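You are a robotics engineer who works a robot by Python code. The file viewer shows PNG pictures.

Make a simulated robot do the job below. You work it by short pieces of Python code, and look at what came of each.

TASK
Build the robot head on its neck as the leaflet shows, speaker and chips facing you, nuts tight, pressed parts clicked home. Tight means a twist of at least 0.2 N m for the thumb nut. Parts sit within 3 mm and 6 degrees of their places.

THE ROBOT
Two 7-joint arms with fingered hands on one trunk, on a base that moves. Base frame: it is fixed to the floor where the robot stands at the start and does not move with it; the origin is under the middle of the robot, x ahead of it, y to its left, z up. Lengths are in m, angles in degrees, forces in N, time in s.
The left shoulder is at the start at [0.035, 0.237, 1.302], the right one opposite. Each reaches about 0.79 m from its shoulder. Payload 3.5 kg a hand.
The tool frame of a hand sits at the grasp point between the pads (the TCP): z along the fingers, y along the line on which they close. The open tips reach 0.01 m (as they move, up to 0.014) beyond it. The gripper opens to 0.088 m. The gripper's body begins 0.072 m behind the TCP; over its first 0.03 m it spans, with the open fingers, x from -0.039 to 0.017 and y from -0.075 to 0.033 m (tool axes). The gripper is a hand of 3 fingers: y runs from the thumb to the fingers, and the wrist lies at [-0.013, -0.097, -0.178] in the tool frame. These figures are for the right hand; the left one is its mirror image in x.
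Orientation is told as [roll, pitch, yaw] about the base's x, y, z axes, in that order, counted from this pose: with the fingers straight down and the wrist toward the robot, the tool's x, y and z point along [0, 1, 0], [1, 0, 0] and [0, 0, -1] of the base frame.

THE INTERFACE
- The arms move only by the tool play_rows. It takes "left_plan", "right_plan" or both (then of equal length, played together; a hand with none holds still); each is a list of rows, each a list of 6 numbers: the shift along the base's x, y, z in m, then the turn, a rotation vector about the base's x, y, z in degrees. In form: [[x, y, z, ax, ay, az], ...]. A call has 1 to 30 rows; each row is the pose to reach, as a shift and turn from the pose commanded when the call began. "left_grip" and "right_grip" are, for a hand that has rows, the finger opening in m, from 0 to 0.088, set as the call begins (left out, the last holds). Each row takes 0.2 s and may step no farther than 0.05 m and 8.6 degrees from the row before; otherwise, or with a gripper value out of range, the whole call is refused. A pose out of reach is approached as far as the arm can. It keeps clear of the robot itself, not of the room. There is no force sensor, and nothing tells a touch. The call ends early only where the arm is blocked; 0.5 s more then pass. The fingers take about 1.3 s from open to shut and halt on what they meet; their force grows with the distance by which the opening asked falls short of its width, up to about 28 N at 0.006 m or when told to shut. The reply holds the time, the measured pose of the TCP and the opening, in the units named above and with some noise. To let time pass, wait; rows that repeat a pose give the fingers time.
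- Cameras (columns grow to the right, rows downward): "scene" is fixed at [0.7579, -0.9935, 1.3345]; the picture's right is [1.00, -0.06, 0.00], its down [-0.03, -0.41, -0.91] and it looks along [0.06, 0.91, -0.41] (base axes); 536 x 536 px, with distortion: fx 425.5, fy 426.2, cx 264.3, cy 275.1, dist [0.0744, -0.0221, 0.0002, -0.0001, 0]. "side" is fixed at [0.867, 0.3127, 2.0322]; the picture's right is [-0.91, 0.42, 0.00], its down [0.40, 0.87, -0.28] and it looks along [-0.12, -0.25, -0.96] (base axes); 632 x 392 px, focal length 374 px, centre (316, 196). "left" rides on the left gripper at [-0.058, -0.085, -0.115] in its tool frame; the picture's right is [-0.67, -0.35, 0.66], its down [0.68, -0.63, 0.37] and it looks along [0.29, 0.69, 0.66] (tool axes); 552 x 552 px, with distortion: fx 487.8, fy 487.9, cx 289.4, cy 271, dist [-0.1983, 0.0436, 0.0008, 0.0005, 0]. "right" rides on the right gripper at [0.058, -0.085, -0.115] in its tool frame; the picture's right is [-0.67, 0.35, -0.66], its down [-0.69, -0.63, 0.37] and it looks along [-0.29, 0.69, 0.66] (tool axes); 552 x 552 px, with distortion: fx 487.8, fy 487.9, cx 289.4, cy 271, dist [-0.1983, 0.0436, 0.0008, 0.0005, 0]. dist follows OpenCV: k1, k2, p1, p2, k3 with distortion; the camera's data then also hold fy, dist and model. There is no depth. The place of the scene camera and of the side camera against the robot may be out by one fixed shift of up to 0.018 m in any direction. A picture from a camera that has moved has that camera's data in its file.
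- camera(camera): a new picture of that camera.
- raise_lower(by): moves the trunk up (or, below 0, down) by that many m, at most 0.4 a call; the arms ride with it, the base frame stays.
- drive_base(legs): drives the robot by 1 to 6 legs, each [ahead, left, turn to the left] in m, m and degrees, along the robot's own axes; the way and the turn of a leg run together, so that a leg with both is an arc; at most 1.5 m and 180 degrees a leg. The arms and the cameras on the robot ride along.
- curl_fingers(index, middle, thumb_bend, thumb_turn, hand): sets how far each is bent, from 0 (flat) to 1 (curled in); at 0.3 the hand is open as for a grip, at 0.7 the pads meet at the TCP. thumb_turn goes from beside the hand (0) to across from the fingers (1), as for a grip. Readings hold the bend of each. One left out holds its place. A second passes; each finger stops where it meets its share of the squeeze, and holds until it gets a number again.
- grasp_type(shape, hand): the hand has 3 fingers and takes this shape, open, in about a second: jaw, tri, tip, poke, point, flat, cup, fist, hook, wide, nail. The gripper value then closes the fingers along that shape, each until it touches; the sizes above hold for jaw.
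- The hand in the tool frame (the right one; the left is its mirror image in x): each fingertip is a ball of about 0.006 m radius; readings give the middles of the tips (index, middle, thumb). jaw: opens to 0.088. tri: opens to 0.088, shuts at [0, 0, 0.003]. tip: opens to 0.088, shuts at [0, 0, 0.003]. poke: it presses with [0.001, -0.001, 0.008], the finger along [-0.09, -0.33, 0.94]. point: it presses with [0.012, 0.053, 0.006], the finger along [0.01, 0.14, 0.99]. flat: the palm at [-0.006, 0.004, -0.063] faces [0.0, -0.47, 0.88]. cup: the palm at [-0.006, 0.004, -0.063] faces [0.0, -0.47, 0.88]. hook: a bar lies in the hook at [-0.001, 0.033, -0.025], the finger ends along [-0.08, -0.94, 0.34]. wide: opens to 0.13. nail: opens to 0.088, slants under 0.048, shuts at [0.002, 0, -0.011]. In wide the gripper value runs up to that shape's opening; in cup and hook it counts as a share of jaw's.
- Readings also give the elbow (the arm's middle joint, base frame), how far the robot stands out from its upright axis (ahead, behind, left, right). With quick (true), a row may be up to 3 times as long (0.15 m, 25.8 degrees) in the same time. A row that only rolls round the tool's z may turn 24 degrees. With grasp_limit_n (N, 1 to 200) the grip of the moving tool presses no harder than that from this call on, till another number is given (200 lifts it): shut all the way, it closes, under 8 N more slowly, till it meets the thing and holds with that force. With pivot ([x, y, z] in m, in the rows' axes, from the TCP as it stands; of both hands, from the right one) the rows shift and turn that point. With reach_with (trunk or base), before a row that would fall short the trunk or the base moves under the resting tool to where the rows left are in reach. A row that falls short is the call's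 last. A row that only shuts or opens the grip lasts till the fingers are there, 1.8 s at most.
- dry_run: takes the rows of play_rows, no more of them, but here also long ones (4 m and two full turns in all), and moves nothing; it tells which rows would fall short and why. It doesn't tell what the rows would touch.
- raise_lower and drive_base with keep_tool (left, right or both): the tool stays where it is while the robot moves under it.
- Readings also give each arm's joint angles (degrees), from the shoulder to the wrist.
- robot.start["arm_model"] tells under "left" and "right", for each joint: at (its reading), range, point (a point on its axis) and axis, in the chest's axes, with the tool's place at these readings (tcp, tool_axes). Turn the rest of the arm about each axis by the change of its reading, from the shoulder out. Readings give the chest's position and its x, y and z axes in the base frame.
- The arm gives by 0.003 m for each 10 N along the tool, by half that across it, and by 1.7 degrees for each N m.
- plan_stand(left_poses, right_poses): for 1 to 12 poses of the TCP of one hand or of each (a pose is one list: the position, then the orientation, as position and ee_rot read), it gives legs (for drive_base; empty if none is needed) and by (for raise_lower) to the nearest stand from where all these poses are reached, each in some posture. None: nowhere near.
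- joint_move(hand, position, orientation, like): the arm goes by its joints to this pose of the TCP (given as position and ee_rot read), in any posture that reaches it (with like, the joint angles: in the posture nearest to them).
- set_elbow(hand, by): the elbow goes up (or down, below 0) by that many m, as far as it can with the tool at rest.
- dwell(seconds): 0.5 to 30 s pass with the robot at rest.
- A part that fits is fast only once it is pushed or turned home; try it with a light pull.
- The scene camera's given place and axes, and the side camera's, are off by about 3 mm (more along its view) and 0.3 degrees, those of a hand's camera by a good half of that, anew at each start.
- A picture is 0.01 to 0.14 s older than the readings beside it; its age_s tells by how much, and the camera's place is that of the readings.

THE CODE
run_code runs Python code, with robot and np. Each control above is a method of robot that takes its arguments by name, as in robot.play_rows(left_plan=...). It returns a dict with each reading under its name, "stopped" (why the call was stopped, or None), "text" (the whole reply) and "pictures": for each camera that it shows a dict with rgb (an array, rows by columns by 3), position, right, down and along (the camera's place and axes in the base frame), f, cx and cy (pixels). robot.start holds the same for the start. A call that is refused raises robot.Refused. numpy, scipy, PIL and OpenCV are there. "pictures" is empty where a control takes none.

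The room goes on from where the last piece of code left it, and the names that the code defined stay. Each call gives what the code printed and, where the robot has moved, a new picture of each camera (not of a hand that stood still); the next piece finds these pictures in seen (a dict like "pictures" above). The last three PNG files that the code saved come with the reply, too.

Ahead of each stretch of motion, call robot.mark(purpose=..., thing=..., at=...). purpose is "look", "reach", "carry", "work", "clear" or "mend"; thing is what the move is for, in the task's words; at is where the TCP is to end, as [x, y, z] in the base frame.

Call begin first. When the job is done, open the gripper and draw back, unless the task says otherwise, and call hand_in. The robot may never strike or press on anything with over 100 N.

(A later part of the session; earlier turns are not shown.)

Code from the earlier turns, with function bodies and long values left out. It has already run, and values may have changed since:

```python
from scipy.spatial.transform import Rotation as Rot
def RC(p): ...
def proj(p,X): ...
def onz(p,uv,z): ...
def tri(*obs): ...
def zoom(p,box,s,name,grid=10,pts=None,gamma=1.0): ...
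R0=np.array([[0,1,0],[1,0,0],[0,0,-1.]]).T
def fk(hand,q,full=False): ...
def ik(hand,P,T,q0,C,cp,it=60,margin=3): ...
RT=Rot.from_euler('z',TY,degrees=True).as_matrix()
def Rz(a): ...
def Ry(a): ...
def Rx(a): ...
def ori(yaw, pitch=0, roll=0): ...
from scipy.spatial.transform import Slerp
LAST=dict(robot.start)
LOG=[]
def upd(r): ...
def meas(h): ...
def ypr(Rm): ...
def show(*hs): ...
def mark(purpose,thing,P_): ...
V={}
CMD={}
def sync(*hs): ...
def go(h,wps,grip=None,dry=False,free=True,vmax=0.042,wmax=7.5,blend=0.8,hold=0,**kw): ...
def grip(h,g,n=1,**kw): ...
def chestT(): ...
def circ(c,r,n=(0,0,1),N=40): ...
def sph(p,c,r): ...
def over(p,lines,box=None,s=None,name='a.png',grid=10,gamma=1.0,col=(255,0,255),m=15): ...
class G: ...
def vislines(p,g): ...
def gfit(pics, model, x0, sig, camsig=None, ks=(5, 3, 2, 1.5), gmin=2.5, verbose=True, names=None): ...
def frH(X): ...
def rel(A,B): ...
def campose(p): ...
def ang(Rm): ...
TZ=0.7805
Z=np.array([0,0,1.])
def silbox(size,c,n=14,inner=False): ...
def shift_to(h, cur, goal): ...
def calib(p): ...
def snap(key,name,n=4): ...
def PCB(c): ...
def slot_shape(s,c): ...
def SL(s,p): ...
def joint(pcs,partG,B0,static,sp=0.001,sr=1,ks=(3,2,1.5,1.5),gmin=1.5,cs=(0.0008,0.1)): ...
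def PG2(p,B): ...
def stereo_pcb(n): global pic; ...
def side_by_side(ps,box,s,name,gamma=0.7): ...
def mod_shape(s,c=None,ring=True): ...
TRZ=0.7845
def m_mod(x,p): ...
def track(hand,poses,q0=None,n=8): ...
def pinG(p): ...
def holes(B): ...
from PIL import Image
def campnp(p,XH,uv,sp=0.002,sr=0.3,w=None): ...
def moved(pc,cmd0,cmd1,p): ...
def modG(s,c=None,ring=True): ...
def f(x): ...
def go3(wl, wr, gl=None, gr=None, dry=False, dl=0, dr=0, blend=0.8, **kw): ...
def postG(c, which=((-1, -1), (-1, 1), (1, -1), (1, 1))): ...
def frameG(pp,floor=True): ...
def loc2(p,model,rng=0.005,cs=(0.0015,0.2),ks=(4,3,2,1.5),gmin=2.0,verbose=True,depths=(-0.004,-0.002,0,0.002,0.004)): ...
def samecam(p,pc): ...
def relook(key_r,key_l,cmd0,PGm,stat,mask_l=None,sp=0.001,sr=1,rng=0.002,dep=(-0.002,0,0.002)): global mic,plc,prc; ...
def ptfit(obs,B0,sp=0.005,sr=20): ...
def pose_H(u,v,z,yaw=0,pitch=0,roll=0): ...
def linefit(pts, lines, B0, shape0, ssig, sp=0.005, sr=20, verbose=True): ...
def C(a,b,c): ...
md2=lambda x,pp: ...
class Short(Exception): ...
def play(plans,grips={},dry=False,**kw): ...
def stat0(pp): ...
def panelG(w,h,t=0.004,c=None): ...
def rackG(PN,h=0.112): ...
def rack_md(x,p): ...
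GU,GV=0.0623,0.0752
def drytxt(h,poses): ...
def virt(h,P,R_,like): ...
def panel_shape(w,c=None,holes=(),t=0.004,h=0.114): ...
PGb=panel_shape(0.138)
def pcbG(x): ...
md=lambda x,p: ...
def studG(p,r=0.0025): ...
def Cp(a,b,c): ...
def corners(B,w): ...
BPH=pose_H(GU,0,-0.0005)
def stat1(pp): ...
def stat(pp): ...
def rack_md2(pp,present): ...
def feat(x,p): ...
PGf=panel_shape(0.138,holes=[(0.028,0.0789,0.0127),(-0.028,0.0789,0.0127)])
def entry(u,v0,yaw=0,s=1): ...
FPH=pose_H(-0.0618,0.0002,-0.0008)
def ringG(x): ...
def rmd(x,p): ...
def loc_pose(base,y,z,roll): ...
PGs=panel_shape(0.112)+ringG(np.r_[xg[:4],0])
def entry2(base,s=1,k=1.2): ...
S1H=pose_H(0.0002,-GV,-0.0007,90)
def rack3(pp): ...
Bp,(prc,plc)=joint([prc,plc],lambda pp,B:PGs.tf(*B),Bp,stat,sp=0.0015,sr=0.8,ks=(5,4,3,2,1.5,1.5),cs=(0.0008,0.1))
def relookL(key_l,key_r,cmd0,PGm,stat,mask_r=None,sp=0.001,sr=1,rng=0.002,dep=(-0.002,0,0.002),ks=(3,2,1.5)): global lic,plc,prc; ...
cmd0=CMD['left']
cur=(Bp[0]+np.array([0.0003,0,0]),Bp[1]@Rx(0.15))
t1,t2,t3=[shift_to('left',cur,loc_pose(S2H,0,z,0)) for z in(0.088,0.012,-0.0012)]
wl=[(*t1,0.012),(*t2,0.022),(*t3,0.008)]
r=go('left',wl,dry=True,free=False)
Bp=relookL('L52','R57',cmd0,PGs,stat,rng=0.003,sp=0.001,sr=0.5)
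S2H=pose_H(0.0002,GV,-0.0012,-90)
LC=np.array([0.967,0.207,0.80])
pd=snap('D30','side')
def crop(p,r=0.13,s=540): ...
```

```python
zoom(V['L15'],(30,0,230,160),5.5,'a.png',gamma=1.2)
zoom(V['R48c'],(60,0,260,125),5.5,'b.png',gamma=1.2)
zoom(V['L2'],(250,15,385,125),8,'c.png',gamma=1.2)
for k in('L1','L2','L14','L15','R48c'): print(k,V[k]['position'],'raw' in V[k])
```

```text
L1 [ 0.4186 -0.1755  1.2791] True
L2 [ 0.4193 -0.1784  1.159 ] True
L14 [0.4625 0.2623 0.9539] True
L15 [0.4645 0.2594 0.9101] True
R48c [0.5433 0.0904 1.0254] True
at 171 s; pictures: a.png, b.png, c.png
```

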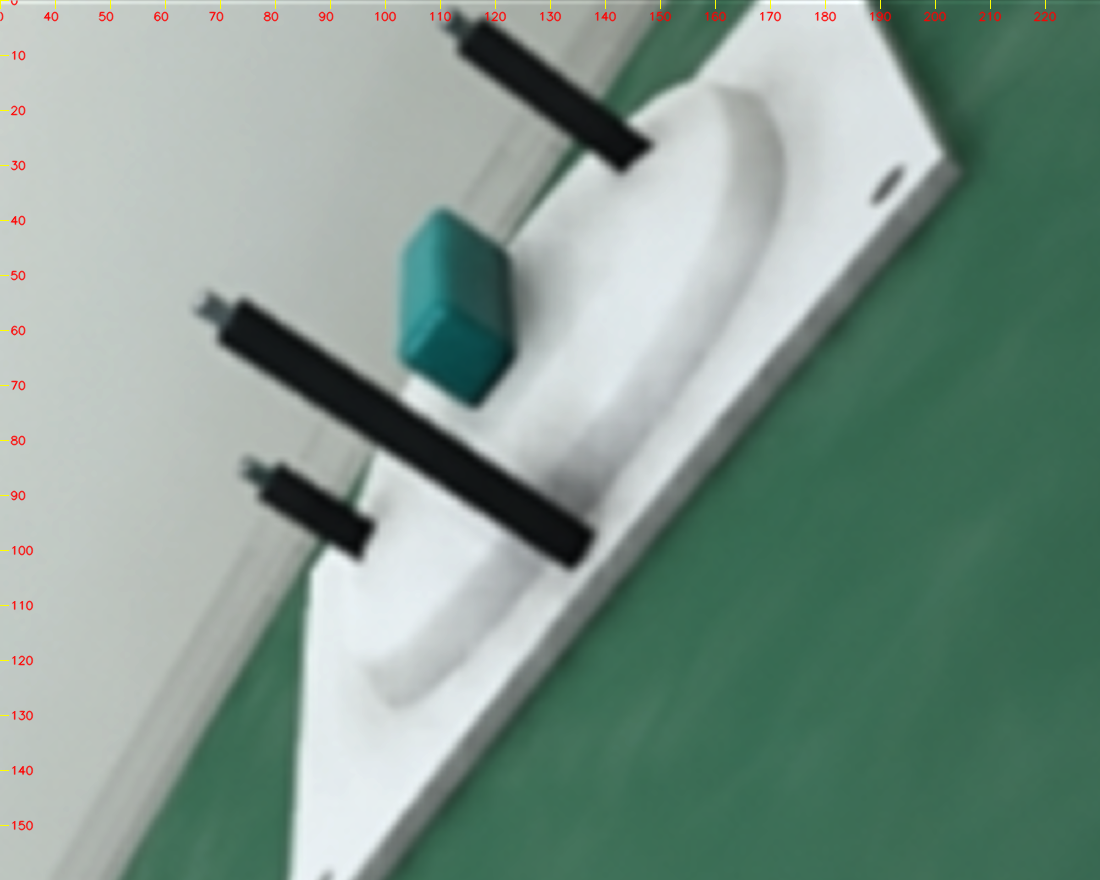

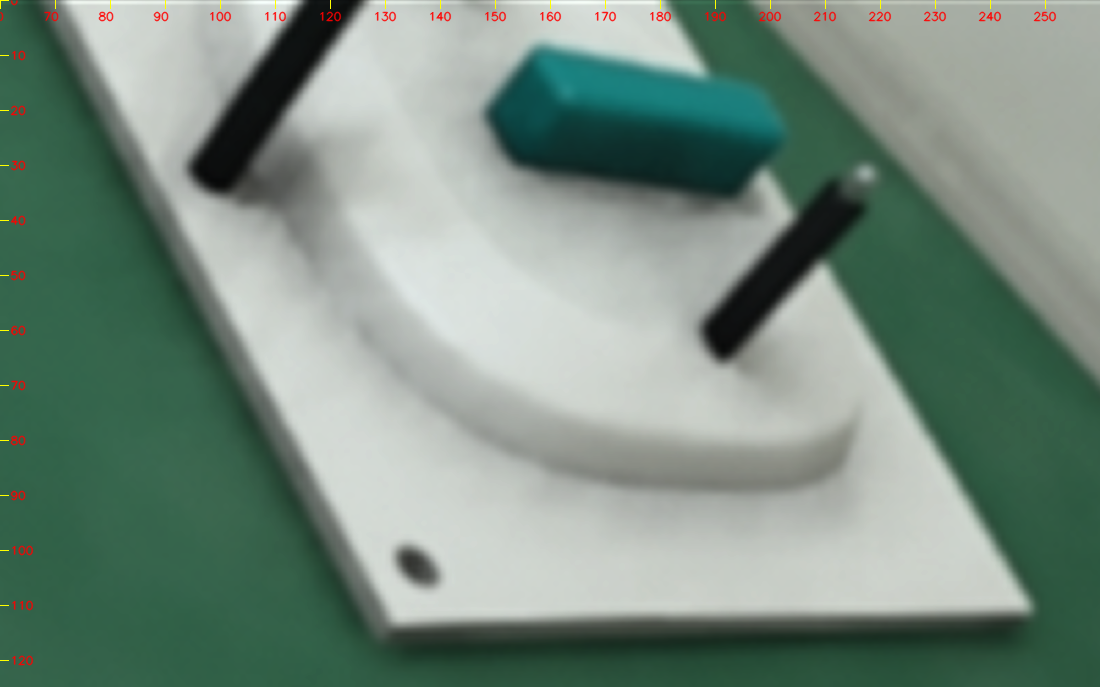

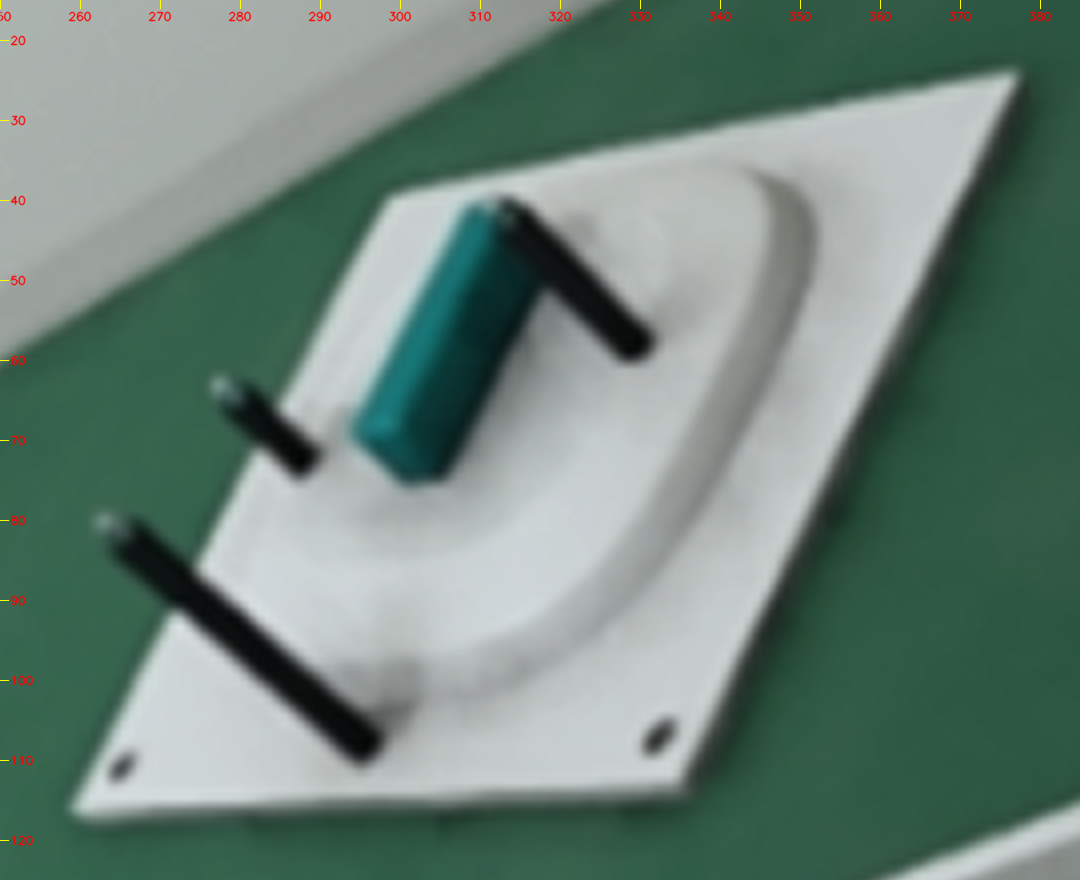

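```python
A,B_,C_=V['R48c'],V['L15'],V['L2']
F={'c_nr':[(A,(130,113.5)),(B_,(202,28)),(C_,(335.5,112.5))],'c_fr':[(A,(248,111)),(C_,(377.5,24))],'c_fl':[(C_,(299,39.5)),(B_,(86.5,103.5))],
'hole_r':[(A,(136,103)),(B_,(191.5,33.5)),(C_,(332.5,107))],'ar_base':[(A,(190.5,62)),(B_,(145.5,28)),(C_,(329.5,58))],'ar_top':[(A,(218,31)),(B_,(111.5,3))],
'al_base':[(B_,(96.5,97.5)),(C_,(288.5,72.5))],'al_top':[(B_,(74.5,85)),(C_,(277,62.5))],'at_base':[(A,(98.5,32)),(B_,(135.5,100)),(C_,(295.5,108))],'at_top':[(B_,(66.5,55)),(C_,(262.5,80))],
'h_ntr':[(A,(163,17)),(B_,(110.5,56.5)),(C_,(297.5,68.5))],'h_ntl':[(A,(158.5,8)),(B_,(102.5,64.5)),(C_,(294,69))],'h_nbr':[(A,(154,29)),(B_,(123.5,64)),(C_,(305,75))],'h_ftr':[(A,(203,24.5)),(B_,(110.5,38))]}
LP={}
for k,o in F.items(): LP[k],res=tri(*o); print(k,LP[k].round(4),res)
for k,uv in(('c_nl',(258.5,116)),('hole_l',(265.3,110.7))): LP[k]=onz(C_,[uv],LP['c_nr'][2])[0]
cen=(LP['c_nr']+LP['c_fl']+LP['c_fr']+LP['c_nl'])/4; d=(LP['c_nr']-LP['c_fr'])+(LP['c_nl']-LP['c_fl']); ly=np.degrees(np.arctan2(d[1],d[0])); print(cen,ly)
for k in LP: print(k,((LP[k]-np.array([cen[0],cen[1],TZ]))@Rz(ly)).round(4))
```

```text
c_nr [0.8523 0.1524 0.7832] [[3.3, -0.6], [0.8, 1.1], [-0.5, 1.3]]
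c_fr [0.995  0.0938 0.7812] [[0.5, -0.7], [0.4, 0.5]]
c_fl [1.0589 0.2486 0.7852] [[-0.3, -0.2], [0.5, 0.0]]
hole_r [0.8648 0.1577 0.7841] [[1.7, -1.0], [1.0, 0.5], [-0.2, 0.6]]
ar_base [0.9465 0.1606 0.7993] [[2.0, -1.1], [1.0, 0.6], [-0.1, 0.8]]
ar_top [0.9429 0.1613 0.8399] [[0.1, -0.5], [0.5, -0.0]]
al_base [0.9636 0.2405 0.8003] [[0.1, 0.0], [-0.1, -0.0]]
al_top [0.9644 0.2417 0.8248] [[-0.2, -0.0], [0.1, 0.0]]
at_base [0.8945 0.2269 0.785 ] [[1.9, -1.5], [0.6, 0.3], [0.3, 1.0]]
at_top [0.8952 0.227  0.8548] [[-0.1, -0.0], [0.1, 0.0]]
h_ntr [0.9358 0.2034 0.8155] [[1.3, -1.2], [0.0, 0.2], [0.5, 0.8]]
h_ntl [0.9408 0.2126 0.8156] [[1.6, -0.8], [1.3, 0.5], [-0.4, 0.4]]
h_nbr [0.9347 0.2023 0.8013] [[1.5, -0.7], [0.7, 0.4], [-0.1, 0.6]]
h_ftr [0.9796 0.1824 0.8163] [[0.1, -0.7], [0.7, -0.1]]
[0.9571 0.2017 0.7832] 156.39907500992103
c_nr [0.0764 0.0872 0.0027]
c_fr [-0.0779  0.0837  0.0007]
c_fl [-0.0744 -0.0837  0.0047]
hole_r [0.067  0.0773 0.0036]
ar_base [-0.0067  0.0419  0.0188]
ar_top [-0.0032  0.0428  0.0594]
al_base [ 0.0096 -0.0381  0.0198]
al_top [ 0.0093 -0.0395  0.0443]
at_base [0.0675 0.002  0.0045]
at_top [0.0669 0.0016 0.0743]
h_ntr [0.0202 0.007  0.035 ]
h_ntl [ 0.0193 -0.0034  0.0351]
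h_nbr [0.0208 0.0085 0.0208]
h_ftr [-0.0283  0.0087  0.0358]
c_nl [ 0.076  -0.0872  0.0027]
hole_l [ 0.0664 -0.0758  0.0027]
at 171 s; pictures: none, as the robot has not moved
```

```python
hc=np.array([cen[0],cen[1],TZ])+Rz(ly)@np.array([-0.004,0.002,0.030]); print(hc)
Pl,Rl=CMD['left']
for pi_,ro in((0,0),(-5,0),(0,-10),(0,-20),(-8,-15)):
    Rg=ori(ly-90,pi_,ro)
    print(pi_,ro,'wrist',(hc+Rg@np.array([0.013,-0.097,-0.178])).round(3),drytxt('left',[(Pl+0.08*Z,ori(-80)),(np.array([0.78,0.05,0.99]),ori(-10)),(hc+0.08*Z,Rg),(hc,Rg)]))
def base_pose(P,R_):
    Pb=RT@P; e=Rot.from_matrix(RT@R_@R0.T).as_euler('xyz',degrees=True); return [float(a) for a in np.r_[Pb,e]]
print(base_pose(*meas('left')),LAST['left_position'] if 'left_position' in LAST else [k for k in LAST])
Rg=ori(ly-90,0,0)
print(robot.plan_stand(left_poses=[base_pose(hc+0.08*Z,Rg),base_pose(hc,Rg)])['text'])
print(robot.plan_stand(left_poses=[base_pose(hc+0.08*Z,Rg),base_pose(hc,Rg),base_pose(frH([0,0,0.144]),ori(-90)),base_pose(frH([0,0,0.2]),ori(-90))])['text'])
```

```text
[0.96   0.1983 0.8105]
0 0 wrist [0.909 0.115 0.988] left hand would fall short: row 3, 4 (row 3: the arm is stretched; short by 0.059 m and 18.0 degrees; the last pose is in reach with the trunk moved by -0.15 m; with reach_with the robot looks for a place from which the rows are in reach)
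-5 0 wrist [0.903 0.101 0.979] left hand would fall short: row 3, 4 (row 3: the arm is stretched; short by 0.053 m and 16.0 degrees; the last pose is in reach with the trunk moved by -0.15 m; with reach_with the robot looks for a place from which the rows are in reach)
0 -10 wrist [0.881 0.127 0.984] left hand would fall short: row 3, 4 (row 3: the arm is stretched; short by 0.042 m and 13.0 degrees; the last pose is in reach with the trunk moved by -0.2 m; with reach_with the robot looks for a place from which the rows are in reach)
0 -20 wrist [0.854 0.139 0.973] left hand would fall short: row 3, 4 (row 3: the arm is stretched; short by 0.023 m and 7.0 degrees; the last pose is in reach with the trunk moved by -0.15 m; with reach_with the robot looks for a place from which the rows are in reach)
-8 -15 wrist [0.858 0.112 0.964] left hand would fall short: row 3, 4 (row 3: the arm is stretched; short by 0.025 m and 7.0 degrees; the last pose is in reach with the trunk moved by -0.15 m; with reach_with the robot looks for a place from which the rows are in reach)
[0.662, 0.07549999999999998, 0.9337, -1.6999999999999897, -7.300000000000004, -74.29999999999998] [0.662, 0.0755, 0.9337]
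legs: [[0.15, 0.0, 0.0]]
by: -0.1
legs: [[0.15, 0.0, 0.0]]
by: -0.1
at 171 s; pictures: scene, side
```

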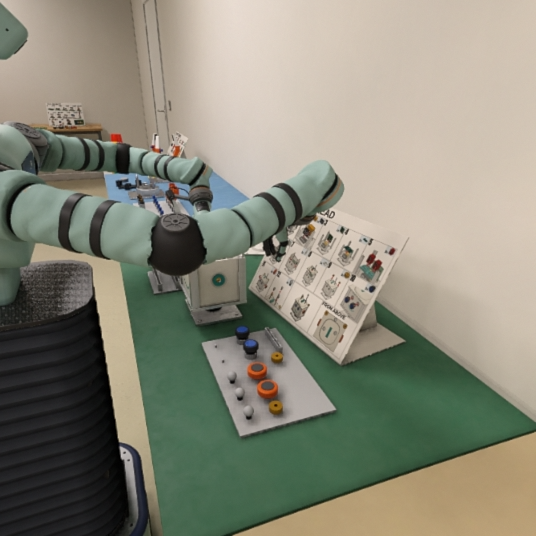

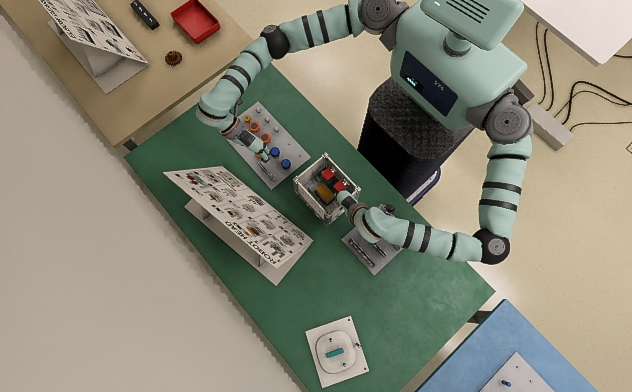

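```python
am=robot.start['arm_model']['left']
print([j['range'] for j in am['joints']] if 'joints' in am else am)
Cc,cc=chestT(); print(cc,ang(Cc))
for h in('left','right'): print(h,(Cc@fk(h,np.array(LAST[h+'_joint angles']),True)[2][1]+cc).round(3))
seen_ch={}
for l in LOG:
    k=[x for x in l if 'chest' in x]
    seen_ch[round(l[k[0]][2],2) if np.ndim(l[k[0]])==1 else 0]=[l[x] for x in k]
print(seen_ch)
```

```text
{'at': [64.53, 63.8, -47.52, 123.93, 92.1, -108.24, 103.28], 'range': [[-66.0, 170.0], [-23.0, 147.0], [-147.0, 147.0], [2.0, 144.0], [-164.0, 164.0], [-164.0, 164.0], [-172.0, 172.0]], 'point': [[0.0374, 0.1722, 0.0013], [0.0554, 0.2362, 0.0122], [0.1114, 0.3068, 0.0062], [0.2645, 0.4544, -0.0015], [0.3189, 0.3783, 0.02], [0.3764, 0.1974, 0.0616], [0.4106, 0.1974, 0.0185]], 'axis': [[0.0006, -0.9552, -0.2961], [0.4283, -0.2673, 0.8632], [-0.6203, -0.7816, 0.0658], [0.1278, -0.1835, -0.9747], [-0.2958, 0.9309, -0.2141], [-0.9712, 0.1982, -0.1322], [-0.6218, -0.0008, 0.7832]], 'slides': [False, False, False, False, False, False, False], 'tcp': [0.4778, 0.1848, -0.1137], 'tool_axes': [[-0.0007, 1.0, 0.0005], [0.9997, 0.0007, 0.0252], [0.0252, 0.0005, -0.9997]]}
[ 0.2056 -0.1857  1.1693] [ 0.72  6.94 -0.01]
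left [0.26  0.051 1.176]
right [ 0.266 -0.422  1.176]
{1.29: [[0.3252, -0.4395, 1.2901], [[0.5857, 0.8102, -0.0241], [-0.8105, 0.5858, -0.002], [0.0125, 0.0207, 0.9997]]], 1.17: [[0.2499, -0.1197, 1.1693], [[0.9482, 0.2939, -0.1208], [-0.2961, 0.9551, -0.0002], [0.1153, 0.036, 0.9927]]]}
at 171 s; pictures: none, as the robot has not moved
```

```python
def sim(hand,poses,chests,q0,n=8):
    q=np.array(q0,float); cur=poses[0]; ch=chests[0]
    for (P_,R_),c2 in zip(poses,chests):
        sl=Slerp([0,1],Rot.from_matrix([cur[1],R_])); w=0
        for s in np.linspace(0,1,n+1)[1:]:
            cz=np.array(ch)*(1-s)+np.array(c2)*s; Cc=Rz(0.6)@Ry(cz[3]); cc=cz[:3]
            q,e=ik(hand,cur[0]*(1-s)+np.array(P_)*s,sl(s).as_matrix(),q,Cc,cc); w=max(w,e)
        cur=(np.array(P_),R_); ch=c2; print('  ',np.round(P_,3),ypr(R_).round(0),q.round(0),'err',round(e,4),'worst',round(w,4),'elb',(Cc@fk(hand,q,True)[2][3]+cc).round(2))
    return q
c0=(0.2056,-0.1857,1.1693,6.9)
for c1 in((0.25,-0.1857,1.01,18),(0.28,-0.1857,1.01,28)):
    print(c1)
    sim('right',[meas('right')]*2,[c0,c1],LAST['right_joint angles'])
    Pm=np.array([0.83,0.17,1.035])
    sim('left',[meas('left'),(Pl+0.07*Z,ori(-80)),(Pm,ori(35)),(Pm-0.155*Z,ori(35)),(hc+0.06*Z,ori(66)),(hc,ori(66))],[c0,c0,c0,c1,c1,c1],LAST['left_joint angles'])
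print(drytxt('left',[(Pl+0.07*Z,ori(-80)),(Pm,ori(35))]))
print(drytxt('left',[(Pl+0.07*Z,ori(-80)),(np.array([0.85,0.17,1.035]),ori(55))]))
```

```text
(0.25, -0.1857, 1.01, 18)
   [ 0.754 -0.379  0.996] [103.  -6.   0.] [  70.   48.  -41.   62.  148. -112.  -39.] err 0.0001 worst 0.0001 elb [ 0.52 -0.57  1.12]
   [ 0.754 -0.379  0.996] [103.  -6.   0.] [  89.   58.  -29.   74.  161. -127.  -10.] err 0.0116 worst 0.0116 elb [ 0.56 -0.59  1.01]
   [ 0.656 -0.116  0.934] [-91.  -7.  -2.] [ 68.  53. -62.  99. 125. -63. -27.] err 0.0001 worst 0.0001 elb [0.5  0.23 1.11]
   [ 0.654 -0.115  1.006] [-80.   0.   0.] [ 82.  59. -67. 108. 119. -64.  -1.] err 0.0002 worst 0.0002 elb [0.5  0.23 1.18]
   [0.83  0.17  1.035] [35.  0.  0.] [ 93.  67. -83.  80.  90. -85.  98.] err 0.0001 worst 0.0001 elb [0.48 0.25 1.23]
   [0.83 0.17 0.88] [35.  0.  0.] [102.  78. -79.  94.  92. -91. 105.] err 0.0 worst 0.0 elb [0.5  0.28 1.07]
   [0.96  0.198 0.87 ] [66.  0.  0.] [108.  31. -73.   5.  81. -89.  92.] err 0.0128 worst 0.0128 elb [0.61 0.06 1.03]
   [0.96  0.198 0.81 ] [66.  0.  0.] [102.  29. -52.   5.  58. -84.  93.] err 0.0137 worst 0.0137 elb [0.61 0.07 1.01]
(0.28, -0.1857, 1.01, 28)
   [ 0.754 -0.379  0.996] [103.  -6.   0.] [  70.   48.  -41.   62.  148. -112.  -39.] err 0.0001 worst 0.0001 elb [ 0.52 -0.57  1.12]
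   [ 0.754 -0.379  0.996] [103.  -6.   0.] [  91.   59.  -15.   83.  161. -134.    2.] err 0.02 worst 0.02 elb [ 0.59 -0.59  0.97]
   [ 0.656 -0.116  0.934] [-91.  -7.  -2.] [ 68.  53. -62.  99. 125. -63. -27.] err 0.0001 worst 0.0001 elb [0.5  0.23 1.11]
   [ 0.654 -0.115  1.006] [-80.   0.   0.] [ 82.  59. -67. 108. 119. -64.  -1.] err 0.0002 worst 0.0002 elb [0.5  0.23 1.18]
   [0.83  0.17  1.035] [35.  0.  0.] [ 93.  67. -83.  80.  90. -85.  98.] err 0.0001 worst 0.0001 elb [0.48 0.25 1.23]
   [0.83 0.17 0.88] [35.  0.  0.] [109.  86. -75. 102.  93. -96. 109.] err 0.0 worst 0.0 elb [0.51 0.29 1.06]
   [0.96  0.198 0.87 ] [66.  0.  0.] [ 115.   50.  -79.   37.   91. -102.  111.] err 0.0 worst 0.0001 elb [0.62 0.15 1.04]
   [0.96  0.198 0.81 ] [66.  0.  0.] [110.  49. -80.  38.  89. -95. 112.] err 0.0001 worst 0.0001 elb [0.62 0.15 1.01]
every row is in reach
every row is in reach
at 171 s; pictures: scene, side
```

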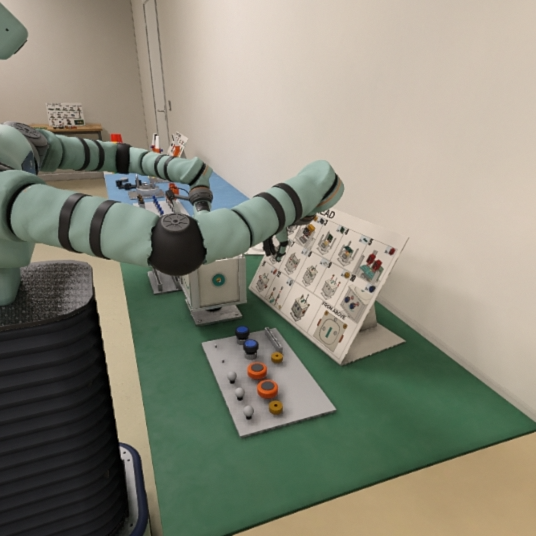

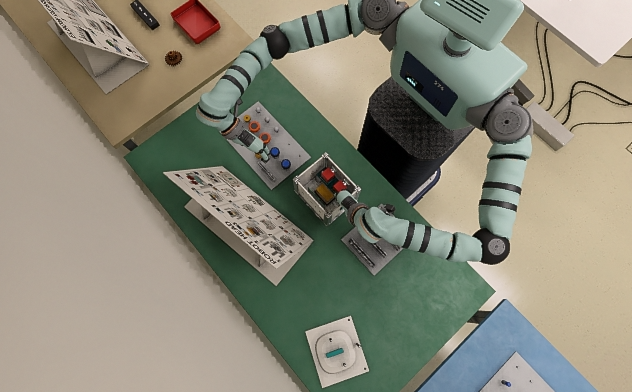

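```python
zoom(V['R31'],(0,0,400,310),2.75,'a.png',gamma=0.8,grid=20)
zoom(V['R33'],(200,0,450,220),4.4,'b.png',gamma=0.7,grid=20)
zoom(V['L26'],(230,110,350,320),5,'c.png',gamma=0.7,grid=20);
```

```text
at 171 s; pictures: a.png, b.png, c.png
```

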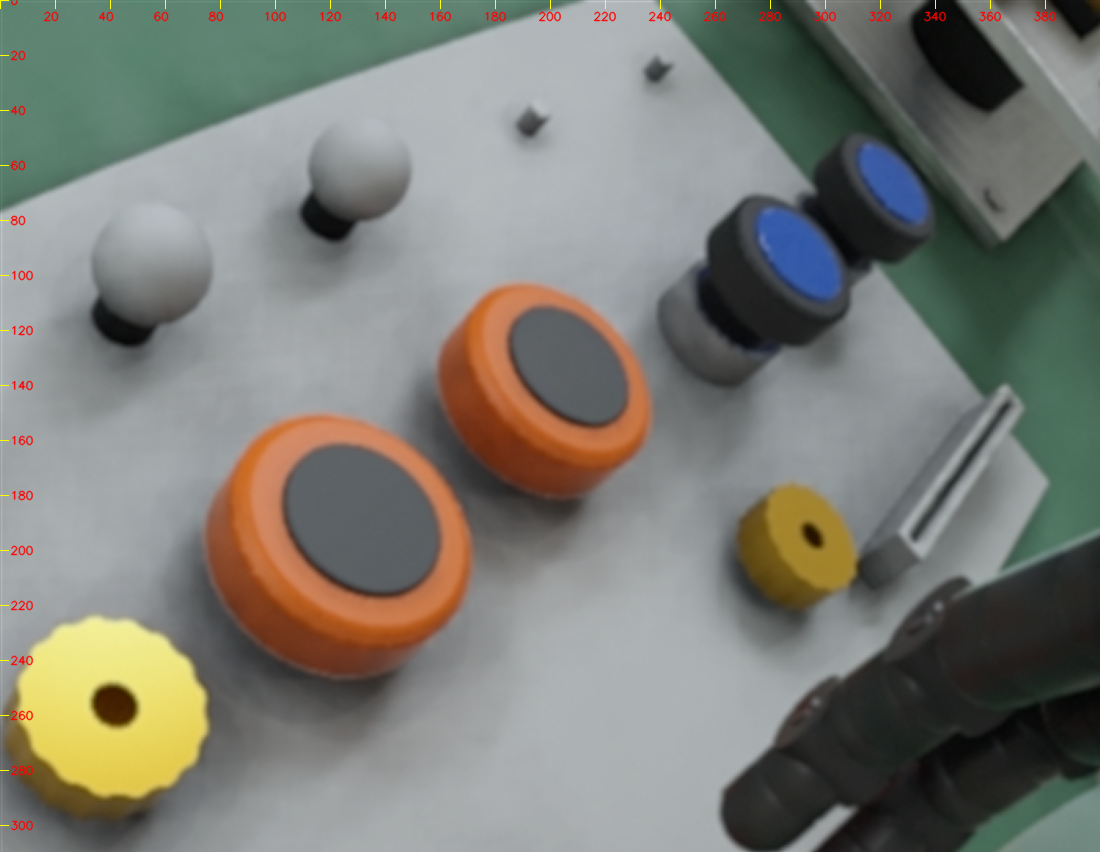

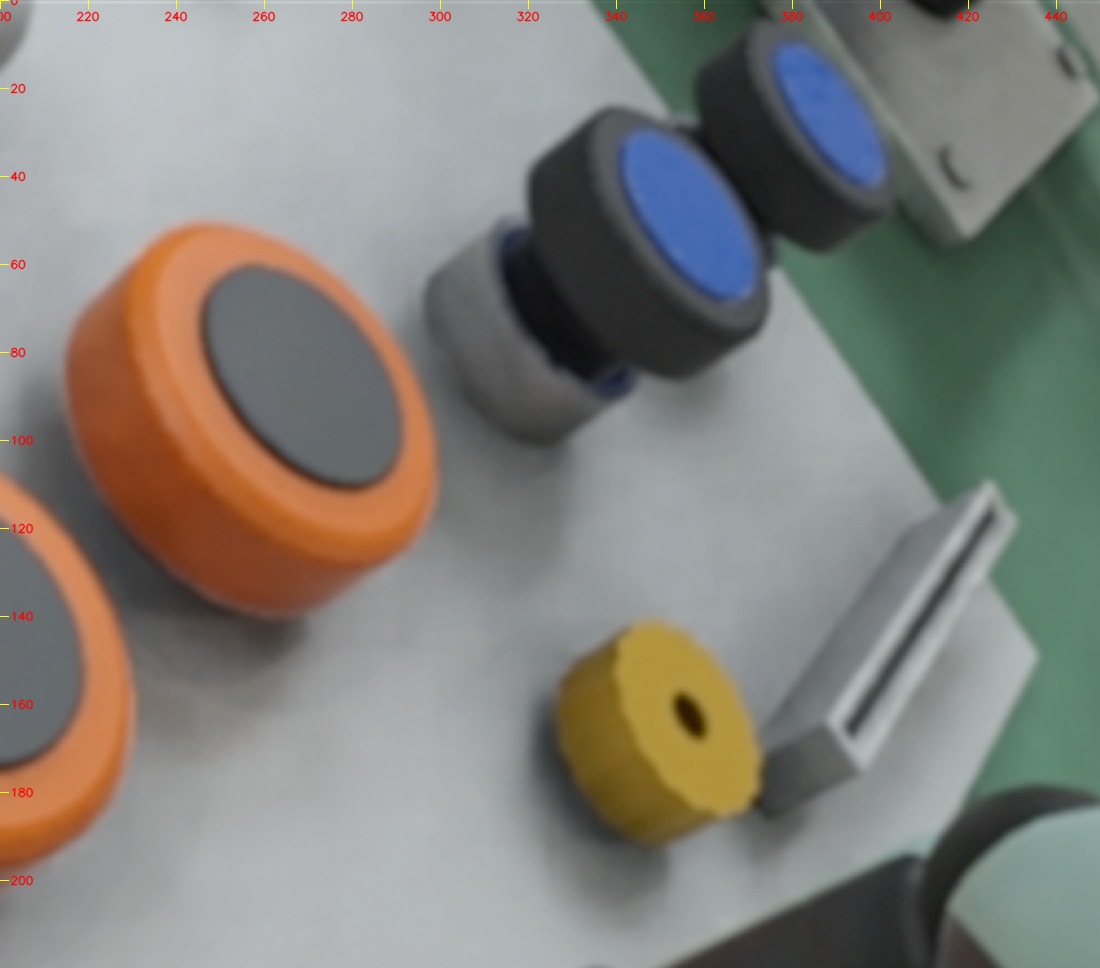

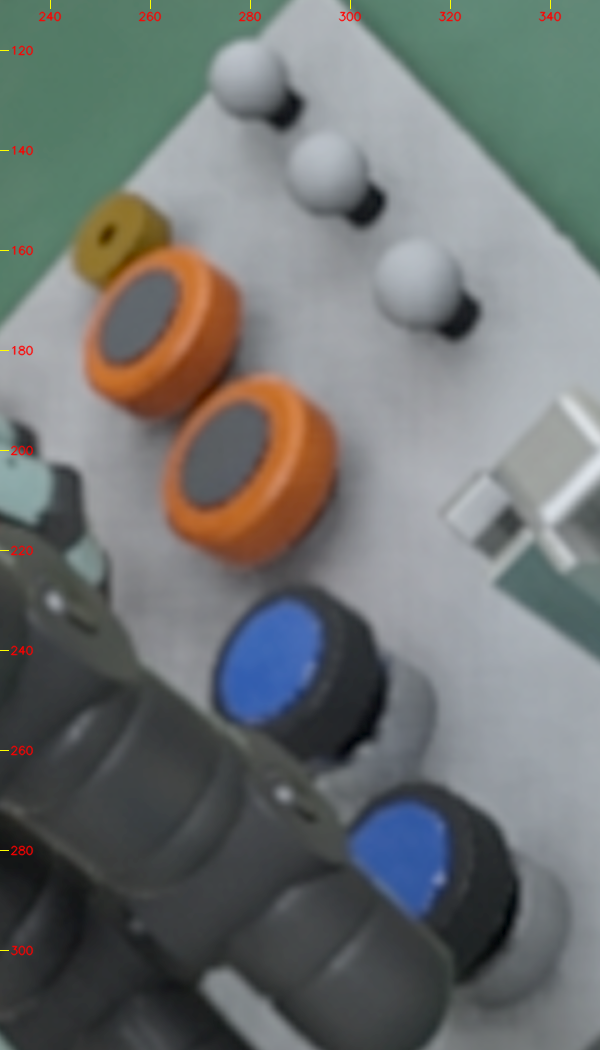

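```python
V['L26c']=loc2(V['L26'],stat0,rng=0.004)
pics={k:(calib(V[k]) if k[0]=='R' else V[k]) for k in('R23','R24','R31','R33','L26c')}
OBS={'nut1':{'R31':(295.5,194.5),'R33':(357,162.5),'R23':(269.5,396.5)},'nut2':{'R31':(42,256.5),'R33':(82,215),'R23':(25.5,145),'R24':(61,78),'L26c':(251.5,157)},
'ear1':{'R31':(207,133),'R33':(268.5,85.5),'R23':(245,256),'L26c':(275,200.5)},'ear2':{'R31':(131.5,188.5),'R33':(188,142),'R23':(129.5,195),'R24':(186,143),'L26c':(258,173)},
'eye2':{'R31':(290.5,92),'R33':(356,48.5),'L26c':(284,242)},'eye1':{'R31':(325,66.5),'R33':(389,25.5),'L26c':(310,283)},
'b1':{'R31':(130.5,61.5),'R23':(260,175.5),'R24':(324,136),'L26c':(313.5,167)},'b2':{'R31':(55,95.5),'R33':(101,30),'R23':(175,123),'R24':(233,70),'L26c':(295.5,144)},'b3':{'R23':(81,66.5),'L26c':(279.5,125.5)}}
TP={}
for k,o in OBS.items(): TP[k],res=tri(*[(pics[a],uv) for a,uv in o.items()]); print(k,TP[k].round(4),res)
for uv in((389,164),(396,175),(424.5,110),(431,118.5)): print(onz(pics['R33'],[uv],TRZ+0.012)[0].round(4))
def cyl(c,r,z0,z1,cam,N=28,top=True,bot=True,side=True,occ=True):
    # axis z through c=(x,y); cam in the same axes
    g=G(); d=np.array([cam[0]-c[0],cam[1]-c[1]]); D=max(np.linalg.norm(d),1e-6); a0=np.arctan2(d[1],d[0]); half=np.arccos(min(r/D,1)) if D>r else 0
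    def arc(z,a,b,n): t=np.linspace(a,b,n); return np.c_[c[0]+r*np.cos(t),c[1]+r*np.sin(t),np.full(n,z)]
    for z,on,face in((z1,top,cam[2]>z1),(z0,bot,cam[2]<z0)):
        if not on: continue
        if face: g.poly(arc(z,0,2*np.pi,N+1))
        else: g.poly(arc(z,a0-half,a0+half,N//2+1))
    if side:
        for s in(-1,1): q=arc(z0,a0+s*half,a0+s*half,1)[0]; g.line(q,q+(z1-z0)*Z,n=6)
    if occ:
        k=0.68*r; g.occ([c[0]-k,c[1]-k,z0+2e-4],[c[0]+k,c[1]+k,z1-2e-4])
        for a,b in((0.9,0.38),(0.38,0.9)): g.occ([c[0]-a*r,c[1]-b*r,z0+2e-4],[c[0]+a*r,c[1]+b*r,z1-2e-4])
    return g
def ringline(c,r,z,N=24): return G().poly(circ([c[0],c[1],z],r,(0,0,1),N))
items=['nut1','nut2','ear1','ear2','eye1','eye2','b1','b2','b3']
nm='nr nh nhr er eh0 eh1 edr edz yr y0 y1 ybr ybz hr hh br bz sr'.split()
s0=[0.012,0.0135,0.003,0.019,0.004,0.0195,0.0125,0.0215,0.015,0.021,0.032,0.011,0.033,0.0115,0.013,0.009,0.0145,0.0045]
def tray_md(x,p):
    S=dict(zip(nm,x[18:])); g=G(); cam=p['position']
    for i,k in enumerate(items):
        c=x[2*i:2*i+2]
        if k[:3]=='nut': g=g+cyl(c,S['nr'],TRZ,TRZ+S['nh'],cam)+ringline(c,S['nhr'],TRZ+S['nh'],12)
        if k[:3]=='ear': g=g+cyl(c,S['er'],TRZ+S['eh0'],TRZ+S['eh1'],cam)+ringline(c,S['edr'],TRZ+S['edz'])
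        if k[:3]=='eye': g=g+cyl(c,S['yr'],TRZ+S['y0'],TRZ+S['y1'],cam)+ringline(c,S['ybr'],TRZ+S['ybz'])+cyl(c,S['hr'],TRZ,TRZ+S['hh'],cam,top=False)
        if k[0]=='b':
            C0=np.r_[c,TRZ+S['bz']]; g.poly(sph(p,C0,S['br'])); g.occ(C0-0.6*S['br'],C0+0.6*S['br']); g=g+cyl(c,S['sr'],TRZ,TRZ+0.004,cam,top=False,N=12)
    return g
x0=np.r_[np.concatenate([TP[k][:2] for k in items]),s0]
xt,cc=gfit(list(pics.values()),tray_md,x0,np.r_[[0.001]*18,[0.0015]*len(s0)],camsig=[(0.001,0.15)]*4+[(0.0003,0.1)],ks=(4,3,2.5,2,1.5),gmin=2,verbose=False)
print(dict(zip(nm,xt[18:].round(4)))); TP={k:xt[2*i:2*i+2] for i,k in enumerate(items)}; print({k:v.round(4) for k,v in TP.items()})
over(cc[2],vislines(cc[2],tray_md(xt,cc[2])),box=(0,0,400,310),name='a.png',gamma=0.8,grid=20)
over(cc[3],vislines(cc[3],tray_md(xt,cc[3])),box=(200,0,450,220),name='b.png',gamma=0.7,grid=20);
```

```text
left cam shift [-0.5 -2.3  0.3] in tool [-0.5  2.3 -0.3] rot [-0.13  0.32  0.05] score 0.86
nut1 [ 0.728  -0.468   0.7992] [[0.7, 1.7], [-0.8, -0.2], [1.6, -1.3]]
nut2 [ 0.6706 -0.6078  0.7979] [[-0.8, 3.9], [-3.3, 2.1], [0.6, 1.8], [7.0, -0.3], [-0.6, -0.5]]
ear1 [ 0.6714 -0.5004  0.8056] [[0.1, 1.8], [-1.4, -0.0], [2.2, 0.2], [-0.2, -0.4]]
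ear2 [ 0.6721 -0.5609  0.805 ] [[-0.5, 4.0], [-3.4, 1.4], [0.8, 0.7], [6.5, -1.7], [-0.5, -0.1]]
eye2 [ 0.6809 -0.4293  0.8175] [[0.9, 0.9], [-0.4, -0.6], [0.3, -0.3]]
eye1 [ 0.6802 -0.3686  0.8175] [[0.4, 0.3], [-1.3, -1.0], [-0.7, 0.5]]
b1 [ 0.6184 -0.5013  0.7981] [[-0.9, 3.3], [-0.4, 0.8], [3.5, -0.7], [0.2, -0.9]]
b2 [ 0.6187 -0.5536  0.7988] [[-1.0, 3.7], [-3.0, 0.7], [1.0, 0.8], [4.5, -1.0], [-0.5, -0.1]]
b3 [ 0.619  -0.606   0.7985] [[-0.1, 0.9], [-0.0, -0.4]]
[ 0.7451 -0.4354  0.7965]
[ 0.7528 -0.4359  0.7965]
[ 0.7441 -0.3462  0.7965]
[ 0.7522 -0.3447  0.7965]
{'nr': np.float64(0.0125), 'nh': np.float64(0.0139), 'nhr': np.float64(0.0029), 'er': np.float64(0.0197), 'eh0': np.float64(0.0083), 'eh1': np.float64(0.0191), 'edr': np.float64(0.0131), 'edz': np.float64(0.0213), 'yr': np.float64(0.0164), 'y0': np.float64(0.0214), 'y1': np.float64(0.0321), 'ybr': np.float64(0.0121), 'ybz': np.float64(0.0334), 'hr': np.float64(0.0138), 'hh': np.float64(0.013), 'br': np.float64(0.0094), 'bz': np.float64(0.0147), 'sr': np.float64(0.0052)}
{'nut1': array([ 0.7285, -0.4675]), 'nut2': array([ 0.6706, -0.6075]), 'ear1': array([ 0.6719, -0.5005]), 'ear2': array([ 0.6723, -0.5606]), 'eye1': array([ 0.6811, -0.37  ]), 'eye2': array([ 0.6815, -0.4303]), 'b1': array([ 0.6187, -0.5009]), 'b2': array([ 0.6191, -0.553 ]), 'b3': array([ 0.6193, -0.6051])}
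at 171 s; pictures: a.png, b.png
```

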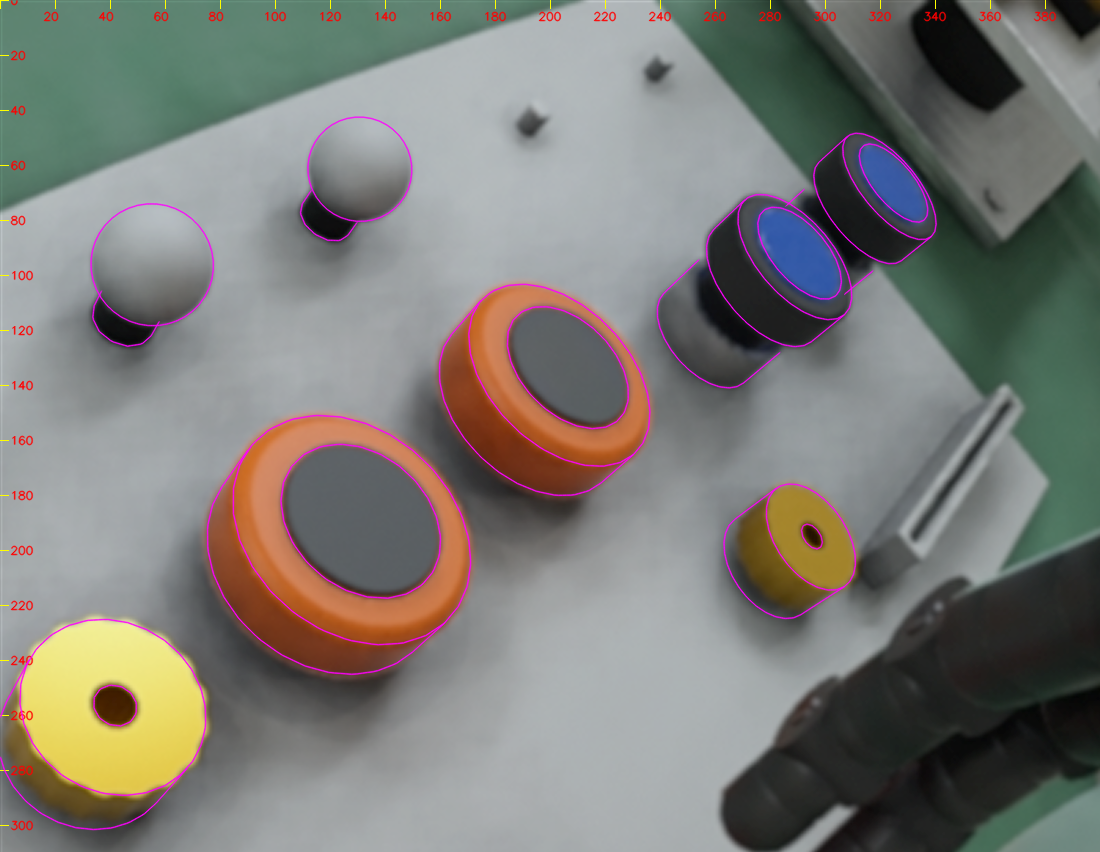

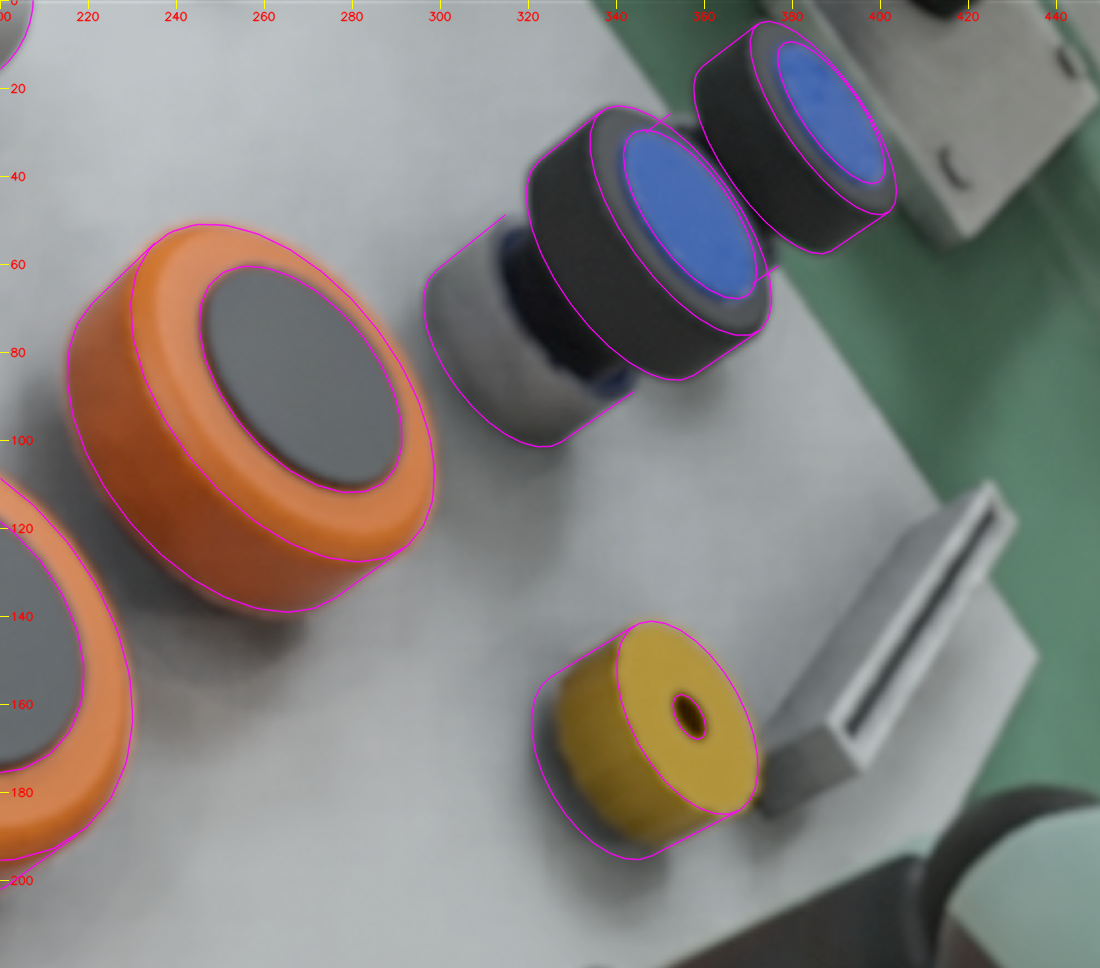

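```python
TS=dict(zip(nm,xt[18:]))
Pl,Rl=CMD['left']
Pn=np.r_[TP['nut1'],TRZ+0.0125]; Rn=ori(106)
wl=[(Pl+0.02*Z,Rl,0.015),(Pl+np.array([0.01,0.015,0.06]),ori(-80,-4)),(np.array([0.85,0.17,1.045]),ori(55))]
wr=[(np.array([Pn[0],Pn[1],1.0]),Rn)]
r=go3(wl,wr,dry=True); assert 'every row' in r['text']
mark('clear','left side panel',Pl+0.06*Z)
grip('left',0.020,1)
mark('reach','lid',hc)
go3(wl,wr,gr=0.034)
r=upd(robot.raise_lower(by=-0.16)); print(r['text'][:1500]); show(); Cc,cc=chestT(); print(ang(Cc))
```

```text
every row is in reach
left fingertips at the last pose, as now bent (base frame): [[0.773, 0.406, 1.042], [0.761, 0.41, 1.042], [0.765, 0.399, 1.043]]
right fingertips at the last pose, as now bent (base frame): [[0.817, -0.23, 0.997], [0.829, -0.222, 0.997], [0.838, -0.253, 0.998]]
left open 0.0185 at [ 0.6549 -0.1159  0.9365] ypr [-91.   -7.4  -1.5] tips [[-0.0047, 0.0153, 0.0033], [0.0089, 0.015, 0.0037], [-0.0004, -0.0169, 0.0018]] t 172.2
23 rows
left [0.85   0.1707 1.045 ] ypr [54.8 -0.1 -0.2] open 0.019 q [96.1, 57.3, -83.7, 66.5, 96.2, -100.2, 116.8] elb [0.512 0.209 1.236]
right [ 0.7275 -0.4654  1.0007] ypr [106.2  -0.3   0.2] open 0.0354 q [66.6, 59.2, -40.6, 68.2, 153.8, -120.5, -40.1] elb [ 0.488 -0.621  1.134]
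t 177.8 base [ 0.1955 -0.1846] 0.6 chest [ 0.2057 -0.1863  1.1693]
time: 180.4
left_position: [0.766, 0.4039, 0.8879]
left_ee_rot: [0.1, -0.3, 71.5]
left_opening: 0.019
left_shape: jaw
left_bend: [0.61, 0.61, 0.61, 1.0]
left_fingertips: [[-0.0047, 0.0153, 0.0033], [0.0089, 0.015, 0.0037], [-0.0004, -0.0169, 0.0018]]
left_joint angles: [101.7, 72.8, -67.9, 90.2, 101.7, -120.4, 132.4]
left_elbow: [0.446, 0.4027, 1.0383]
right_position: [0.8283, -0.2394, 0.8412]
right_ee_rot: [0.2, 0.0, 122.9]
right_opening: 0.0354
right_shape: jaw
right_bend: [0.55, 0.55, 0.52, 1.0]
right_fingertips: [[0.0053, 0.0237, 0.0032], [-0.0093, 0.0234, 0.0027], [0.0005, -0.024, 0.0022]]
right_joint angles: [68.9, 76.1, -32.7, 91.6, 157.5, -113.1, -34.5]
right_elbow: [0.6725, -0.495, 0.9615]
trunk travel left (down, up): [-0.086, 0.369]
robot x, y, heading: [0.2399, -0.1216, 17.1]
stands out: [0.691, 0.249, 0.508, 0.557]
chest position: [0.3141, -0.0992, 0.9916]
chest axes: [[0.8943, 0.2773, -0.3513], [-0.2961, 0.9552, 0.0003], [0.3356, 0.1037, 0.9363]]
left [0.8492 0.1697 0.8879] ypr [55.  -0.3  0.1] open 0.019 q [101.7, 72.8, -67.9, 90.2, 101.7, -120.4, 132.4] elb [0.542 0.259 1.038]
right [ 0.7262 -0.4648  0.8412] ypr [106.4   0.    0.2] open 0.0354 q [68.9, 76.1, -32.7, 91.6, 157.5, -113.1, -34.5] elb [ 0.504 -0.666  0.962]
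t 180.4 base [ 0.1955 -0.1847] 0.6 chest [ 0.273  -0.1843  0.9916]
[ 0.73 20.56  0.02]
at 180 s; pictures: scene, right, left, side
```

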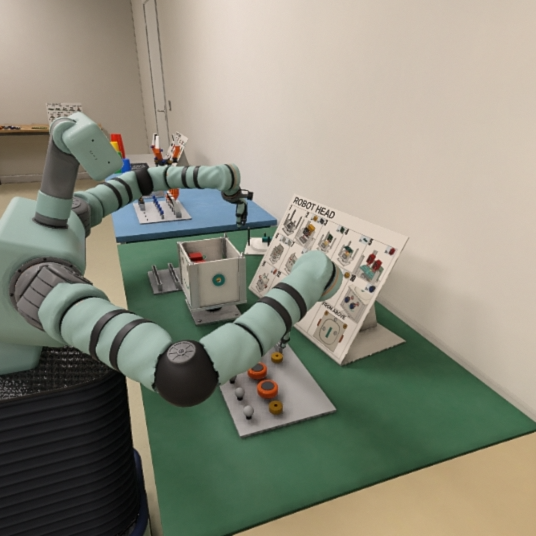

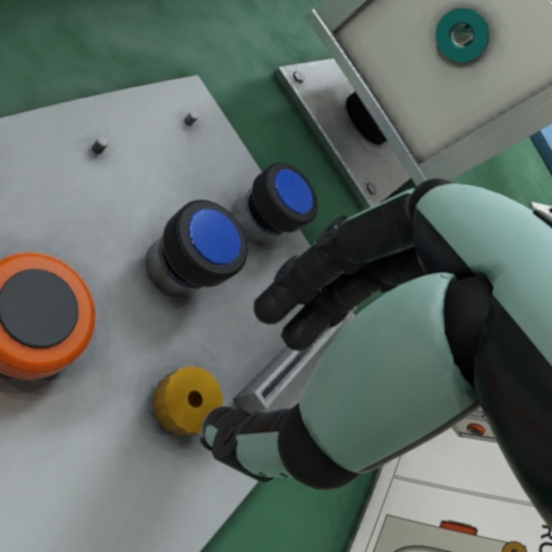

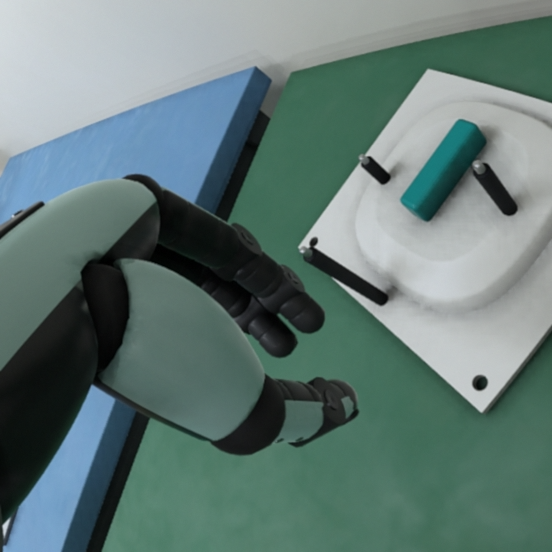

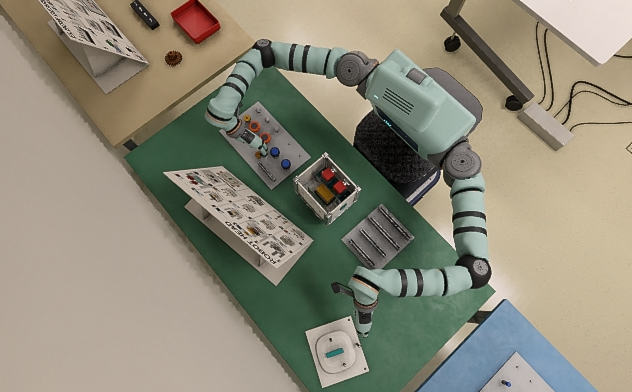

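```python
sync()
pl=snap('L53','left'); pr=snap('R58','right')
ln='lx ly lt hx hy hr  bx by bz0 bz1 bc  ar atx ath  a1x a1y a1h a2x a2y a2h pr ph'.split()
sL0=dict(lx=0.072,ly=0.085,lt=0.004,hx=0.064,hy=0.075,hr=0.0037,bx=0.025,by=0.006,bz0=0.021,bz1=0.036,bc=0,ar=0.003,atx=0.064,ath=0.069,a1x=-0.005,a1y=0.04,a1h=0.055,a2x=0.008,a2y=-0.04,a2h=0.04,pr=0.002,ph=0.005)
def lid_shape(S,cam):
    g=G().box([-S['lx'],-S['ly'],0],[S['lx'],S['ly'],S['lt']],n=(20,20,3))
    for b in(-1,1): g.poly(circ([S['hx'],b*S['hy'],S['lt']],S['hr'],(0,0,1),14))
    c0=np.array([S['bc'],0,(S['bz0']+S['bz1'])/2])
    g=g+silbox([2*S['bx'],2*S['by'],S['bz1']-S['bz0']],cam-c0,n=8).tf(c0,np.eye(3))
    for c,z0,z1 in(((S['atx'],0),S['lt'],S['ath']),((S['a1x'],S['a1y']),0.0195,S['a1h']),((S['a2x'],S['a2y']),0.0195,S['a2h'])):
        g=g+cyl(c,S['ar'],z0,z1,cam,N=10,top=False)
        g=g+cyl(c,S['pr'],z1,z1+S['ph'],cam,N=8,bot=False,side=False)
    g.occ([-0.048,-0.048,0],[0.048,0.048,0.016]); g.occ([-0.055,-0.03,0],[0.055,0.03,0.012]); g.occ([-0.03,-0.058,0],[0.03,0.058,0.012])
    return g
def LG(p,B,S=None): return lid_shape(S or sL,(p['position']-B[0])@B[1]).tf(*B)
sL=dict(sL0)
LB=(np.array([cen[0],cen[1],TZ]),Rz(ly))
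over(pl,vislines(pl,LG(pl,LB)),box=(280,50,552,430),name='a.png',gamma=1.2,grid=20)
zoom(pl,(290,100,530,320),4.6,'b.png',gamma=1.2);
```

```text
at 180 s; pictures: a.png, b.png
```

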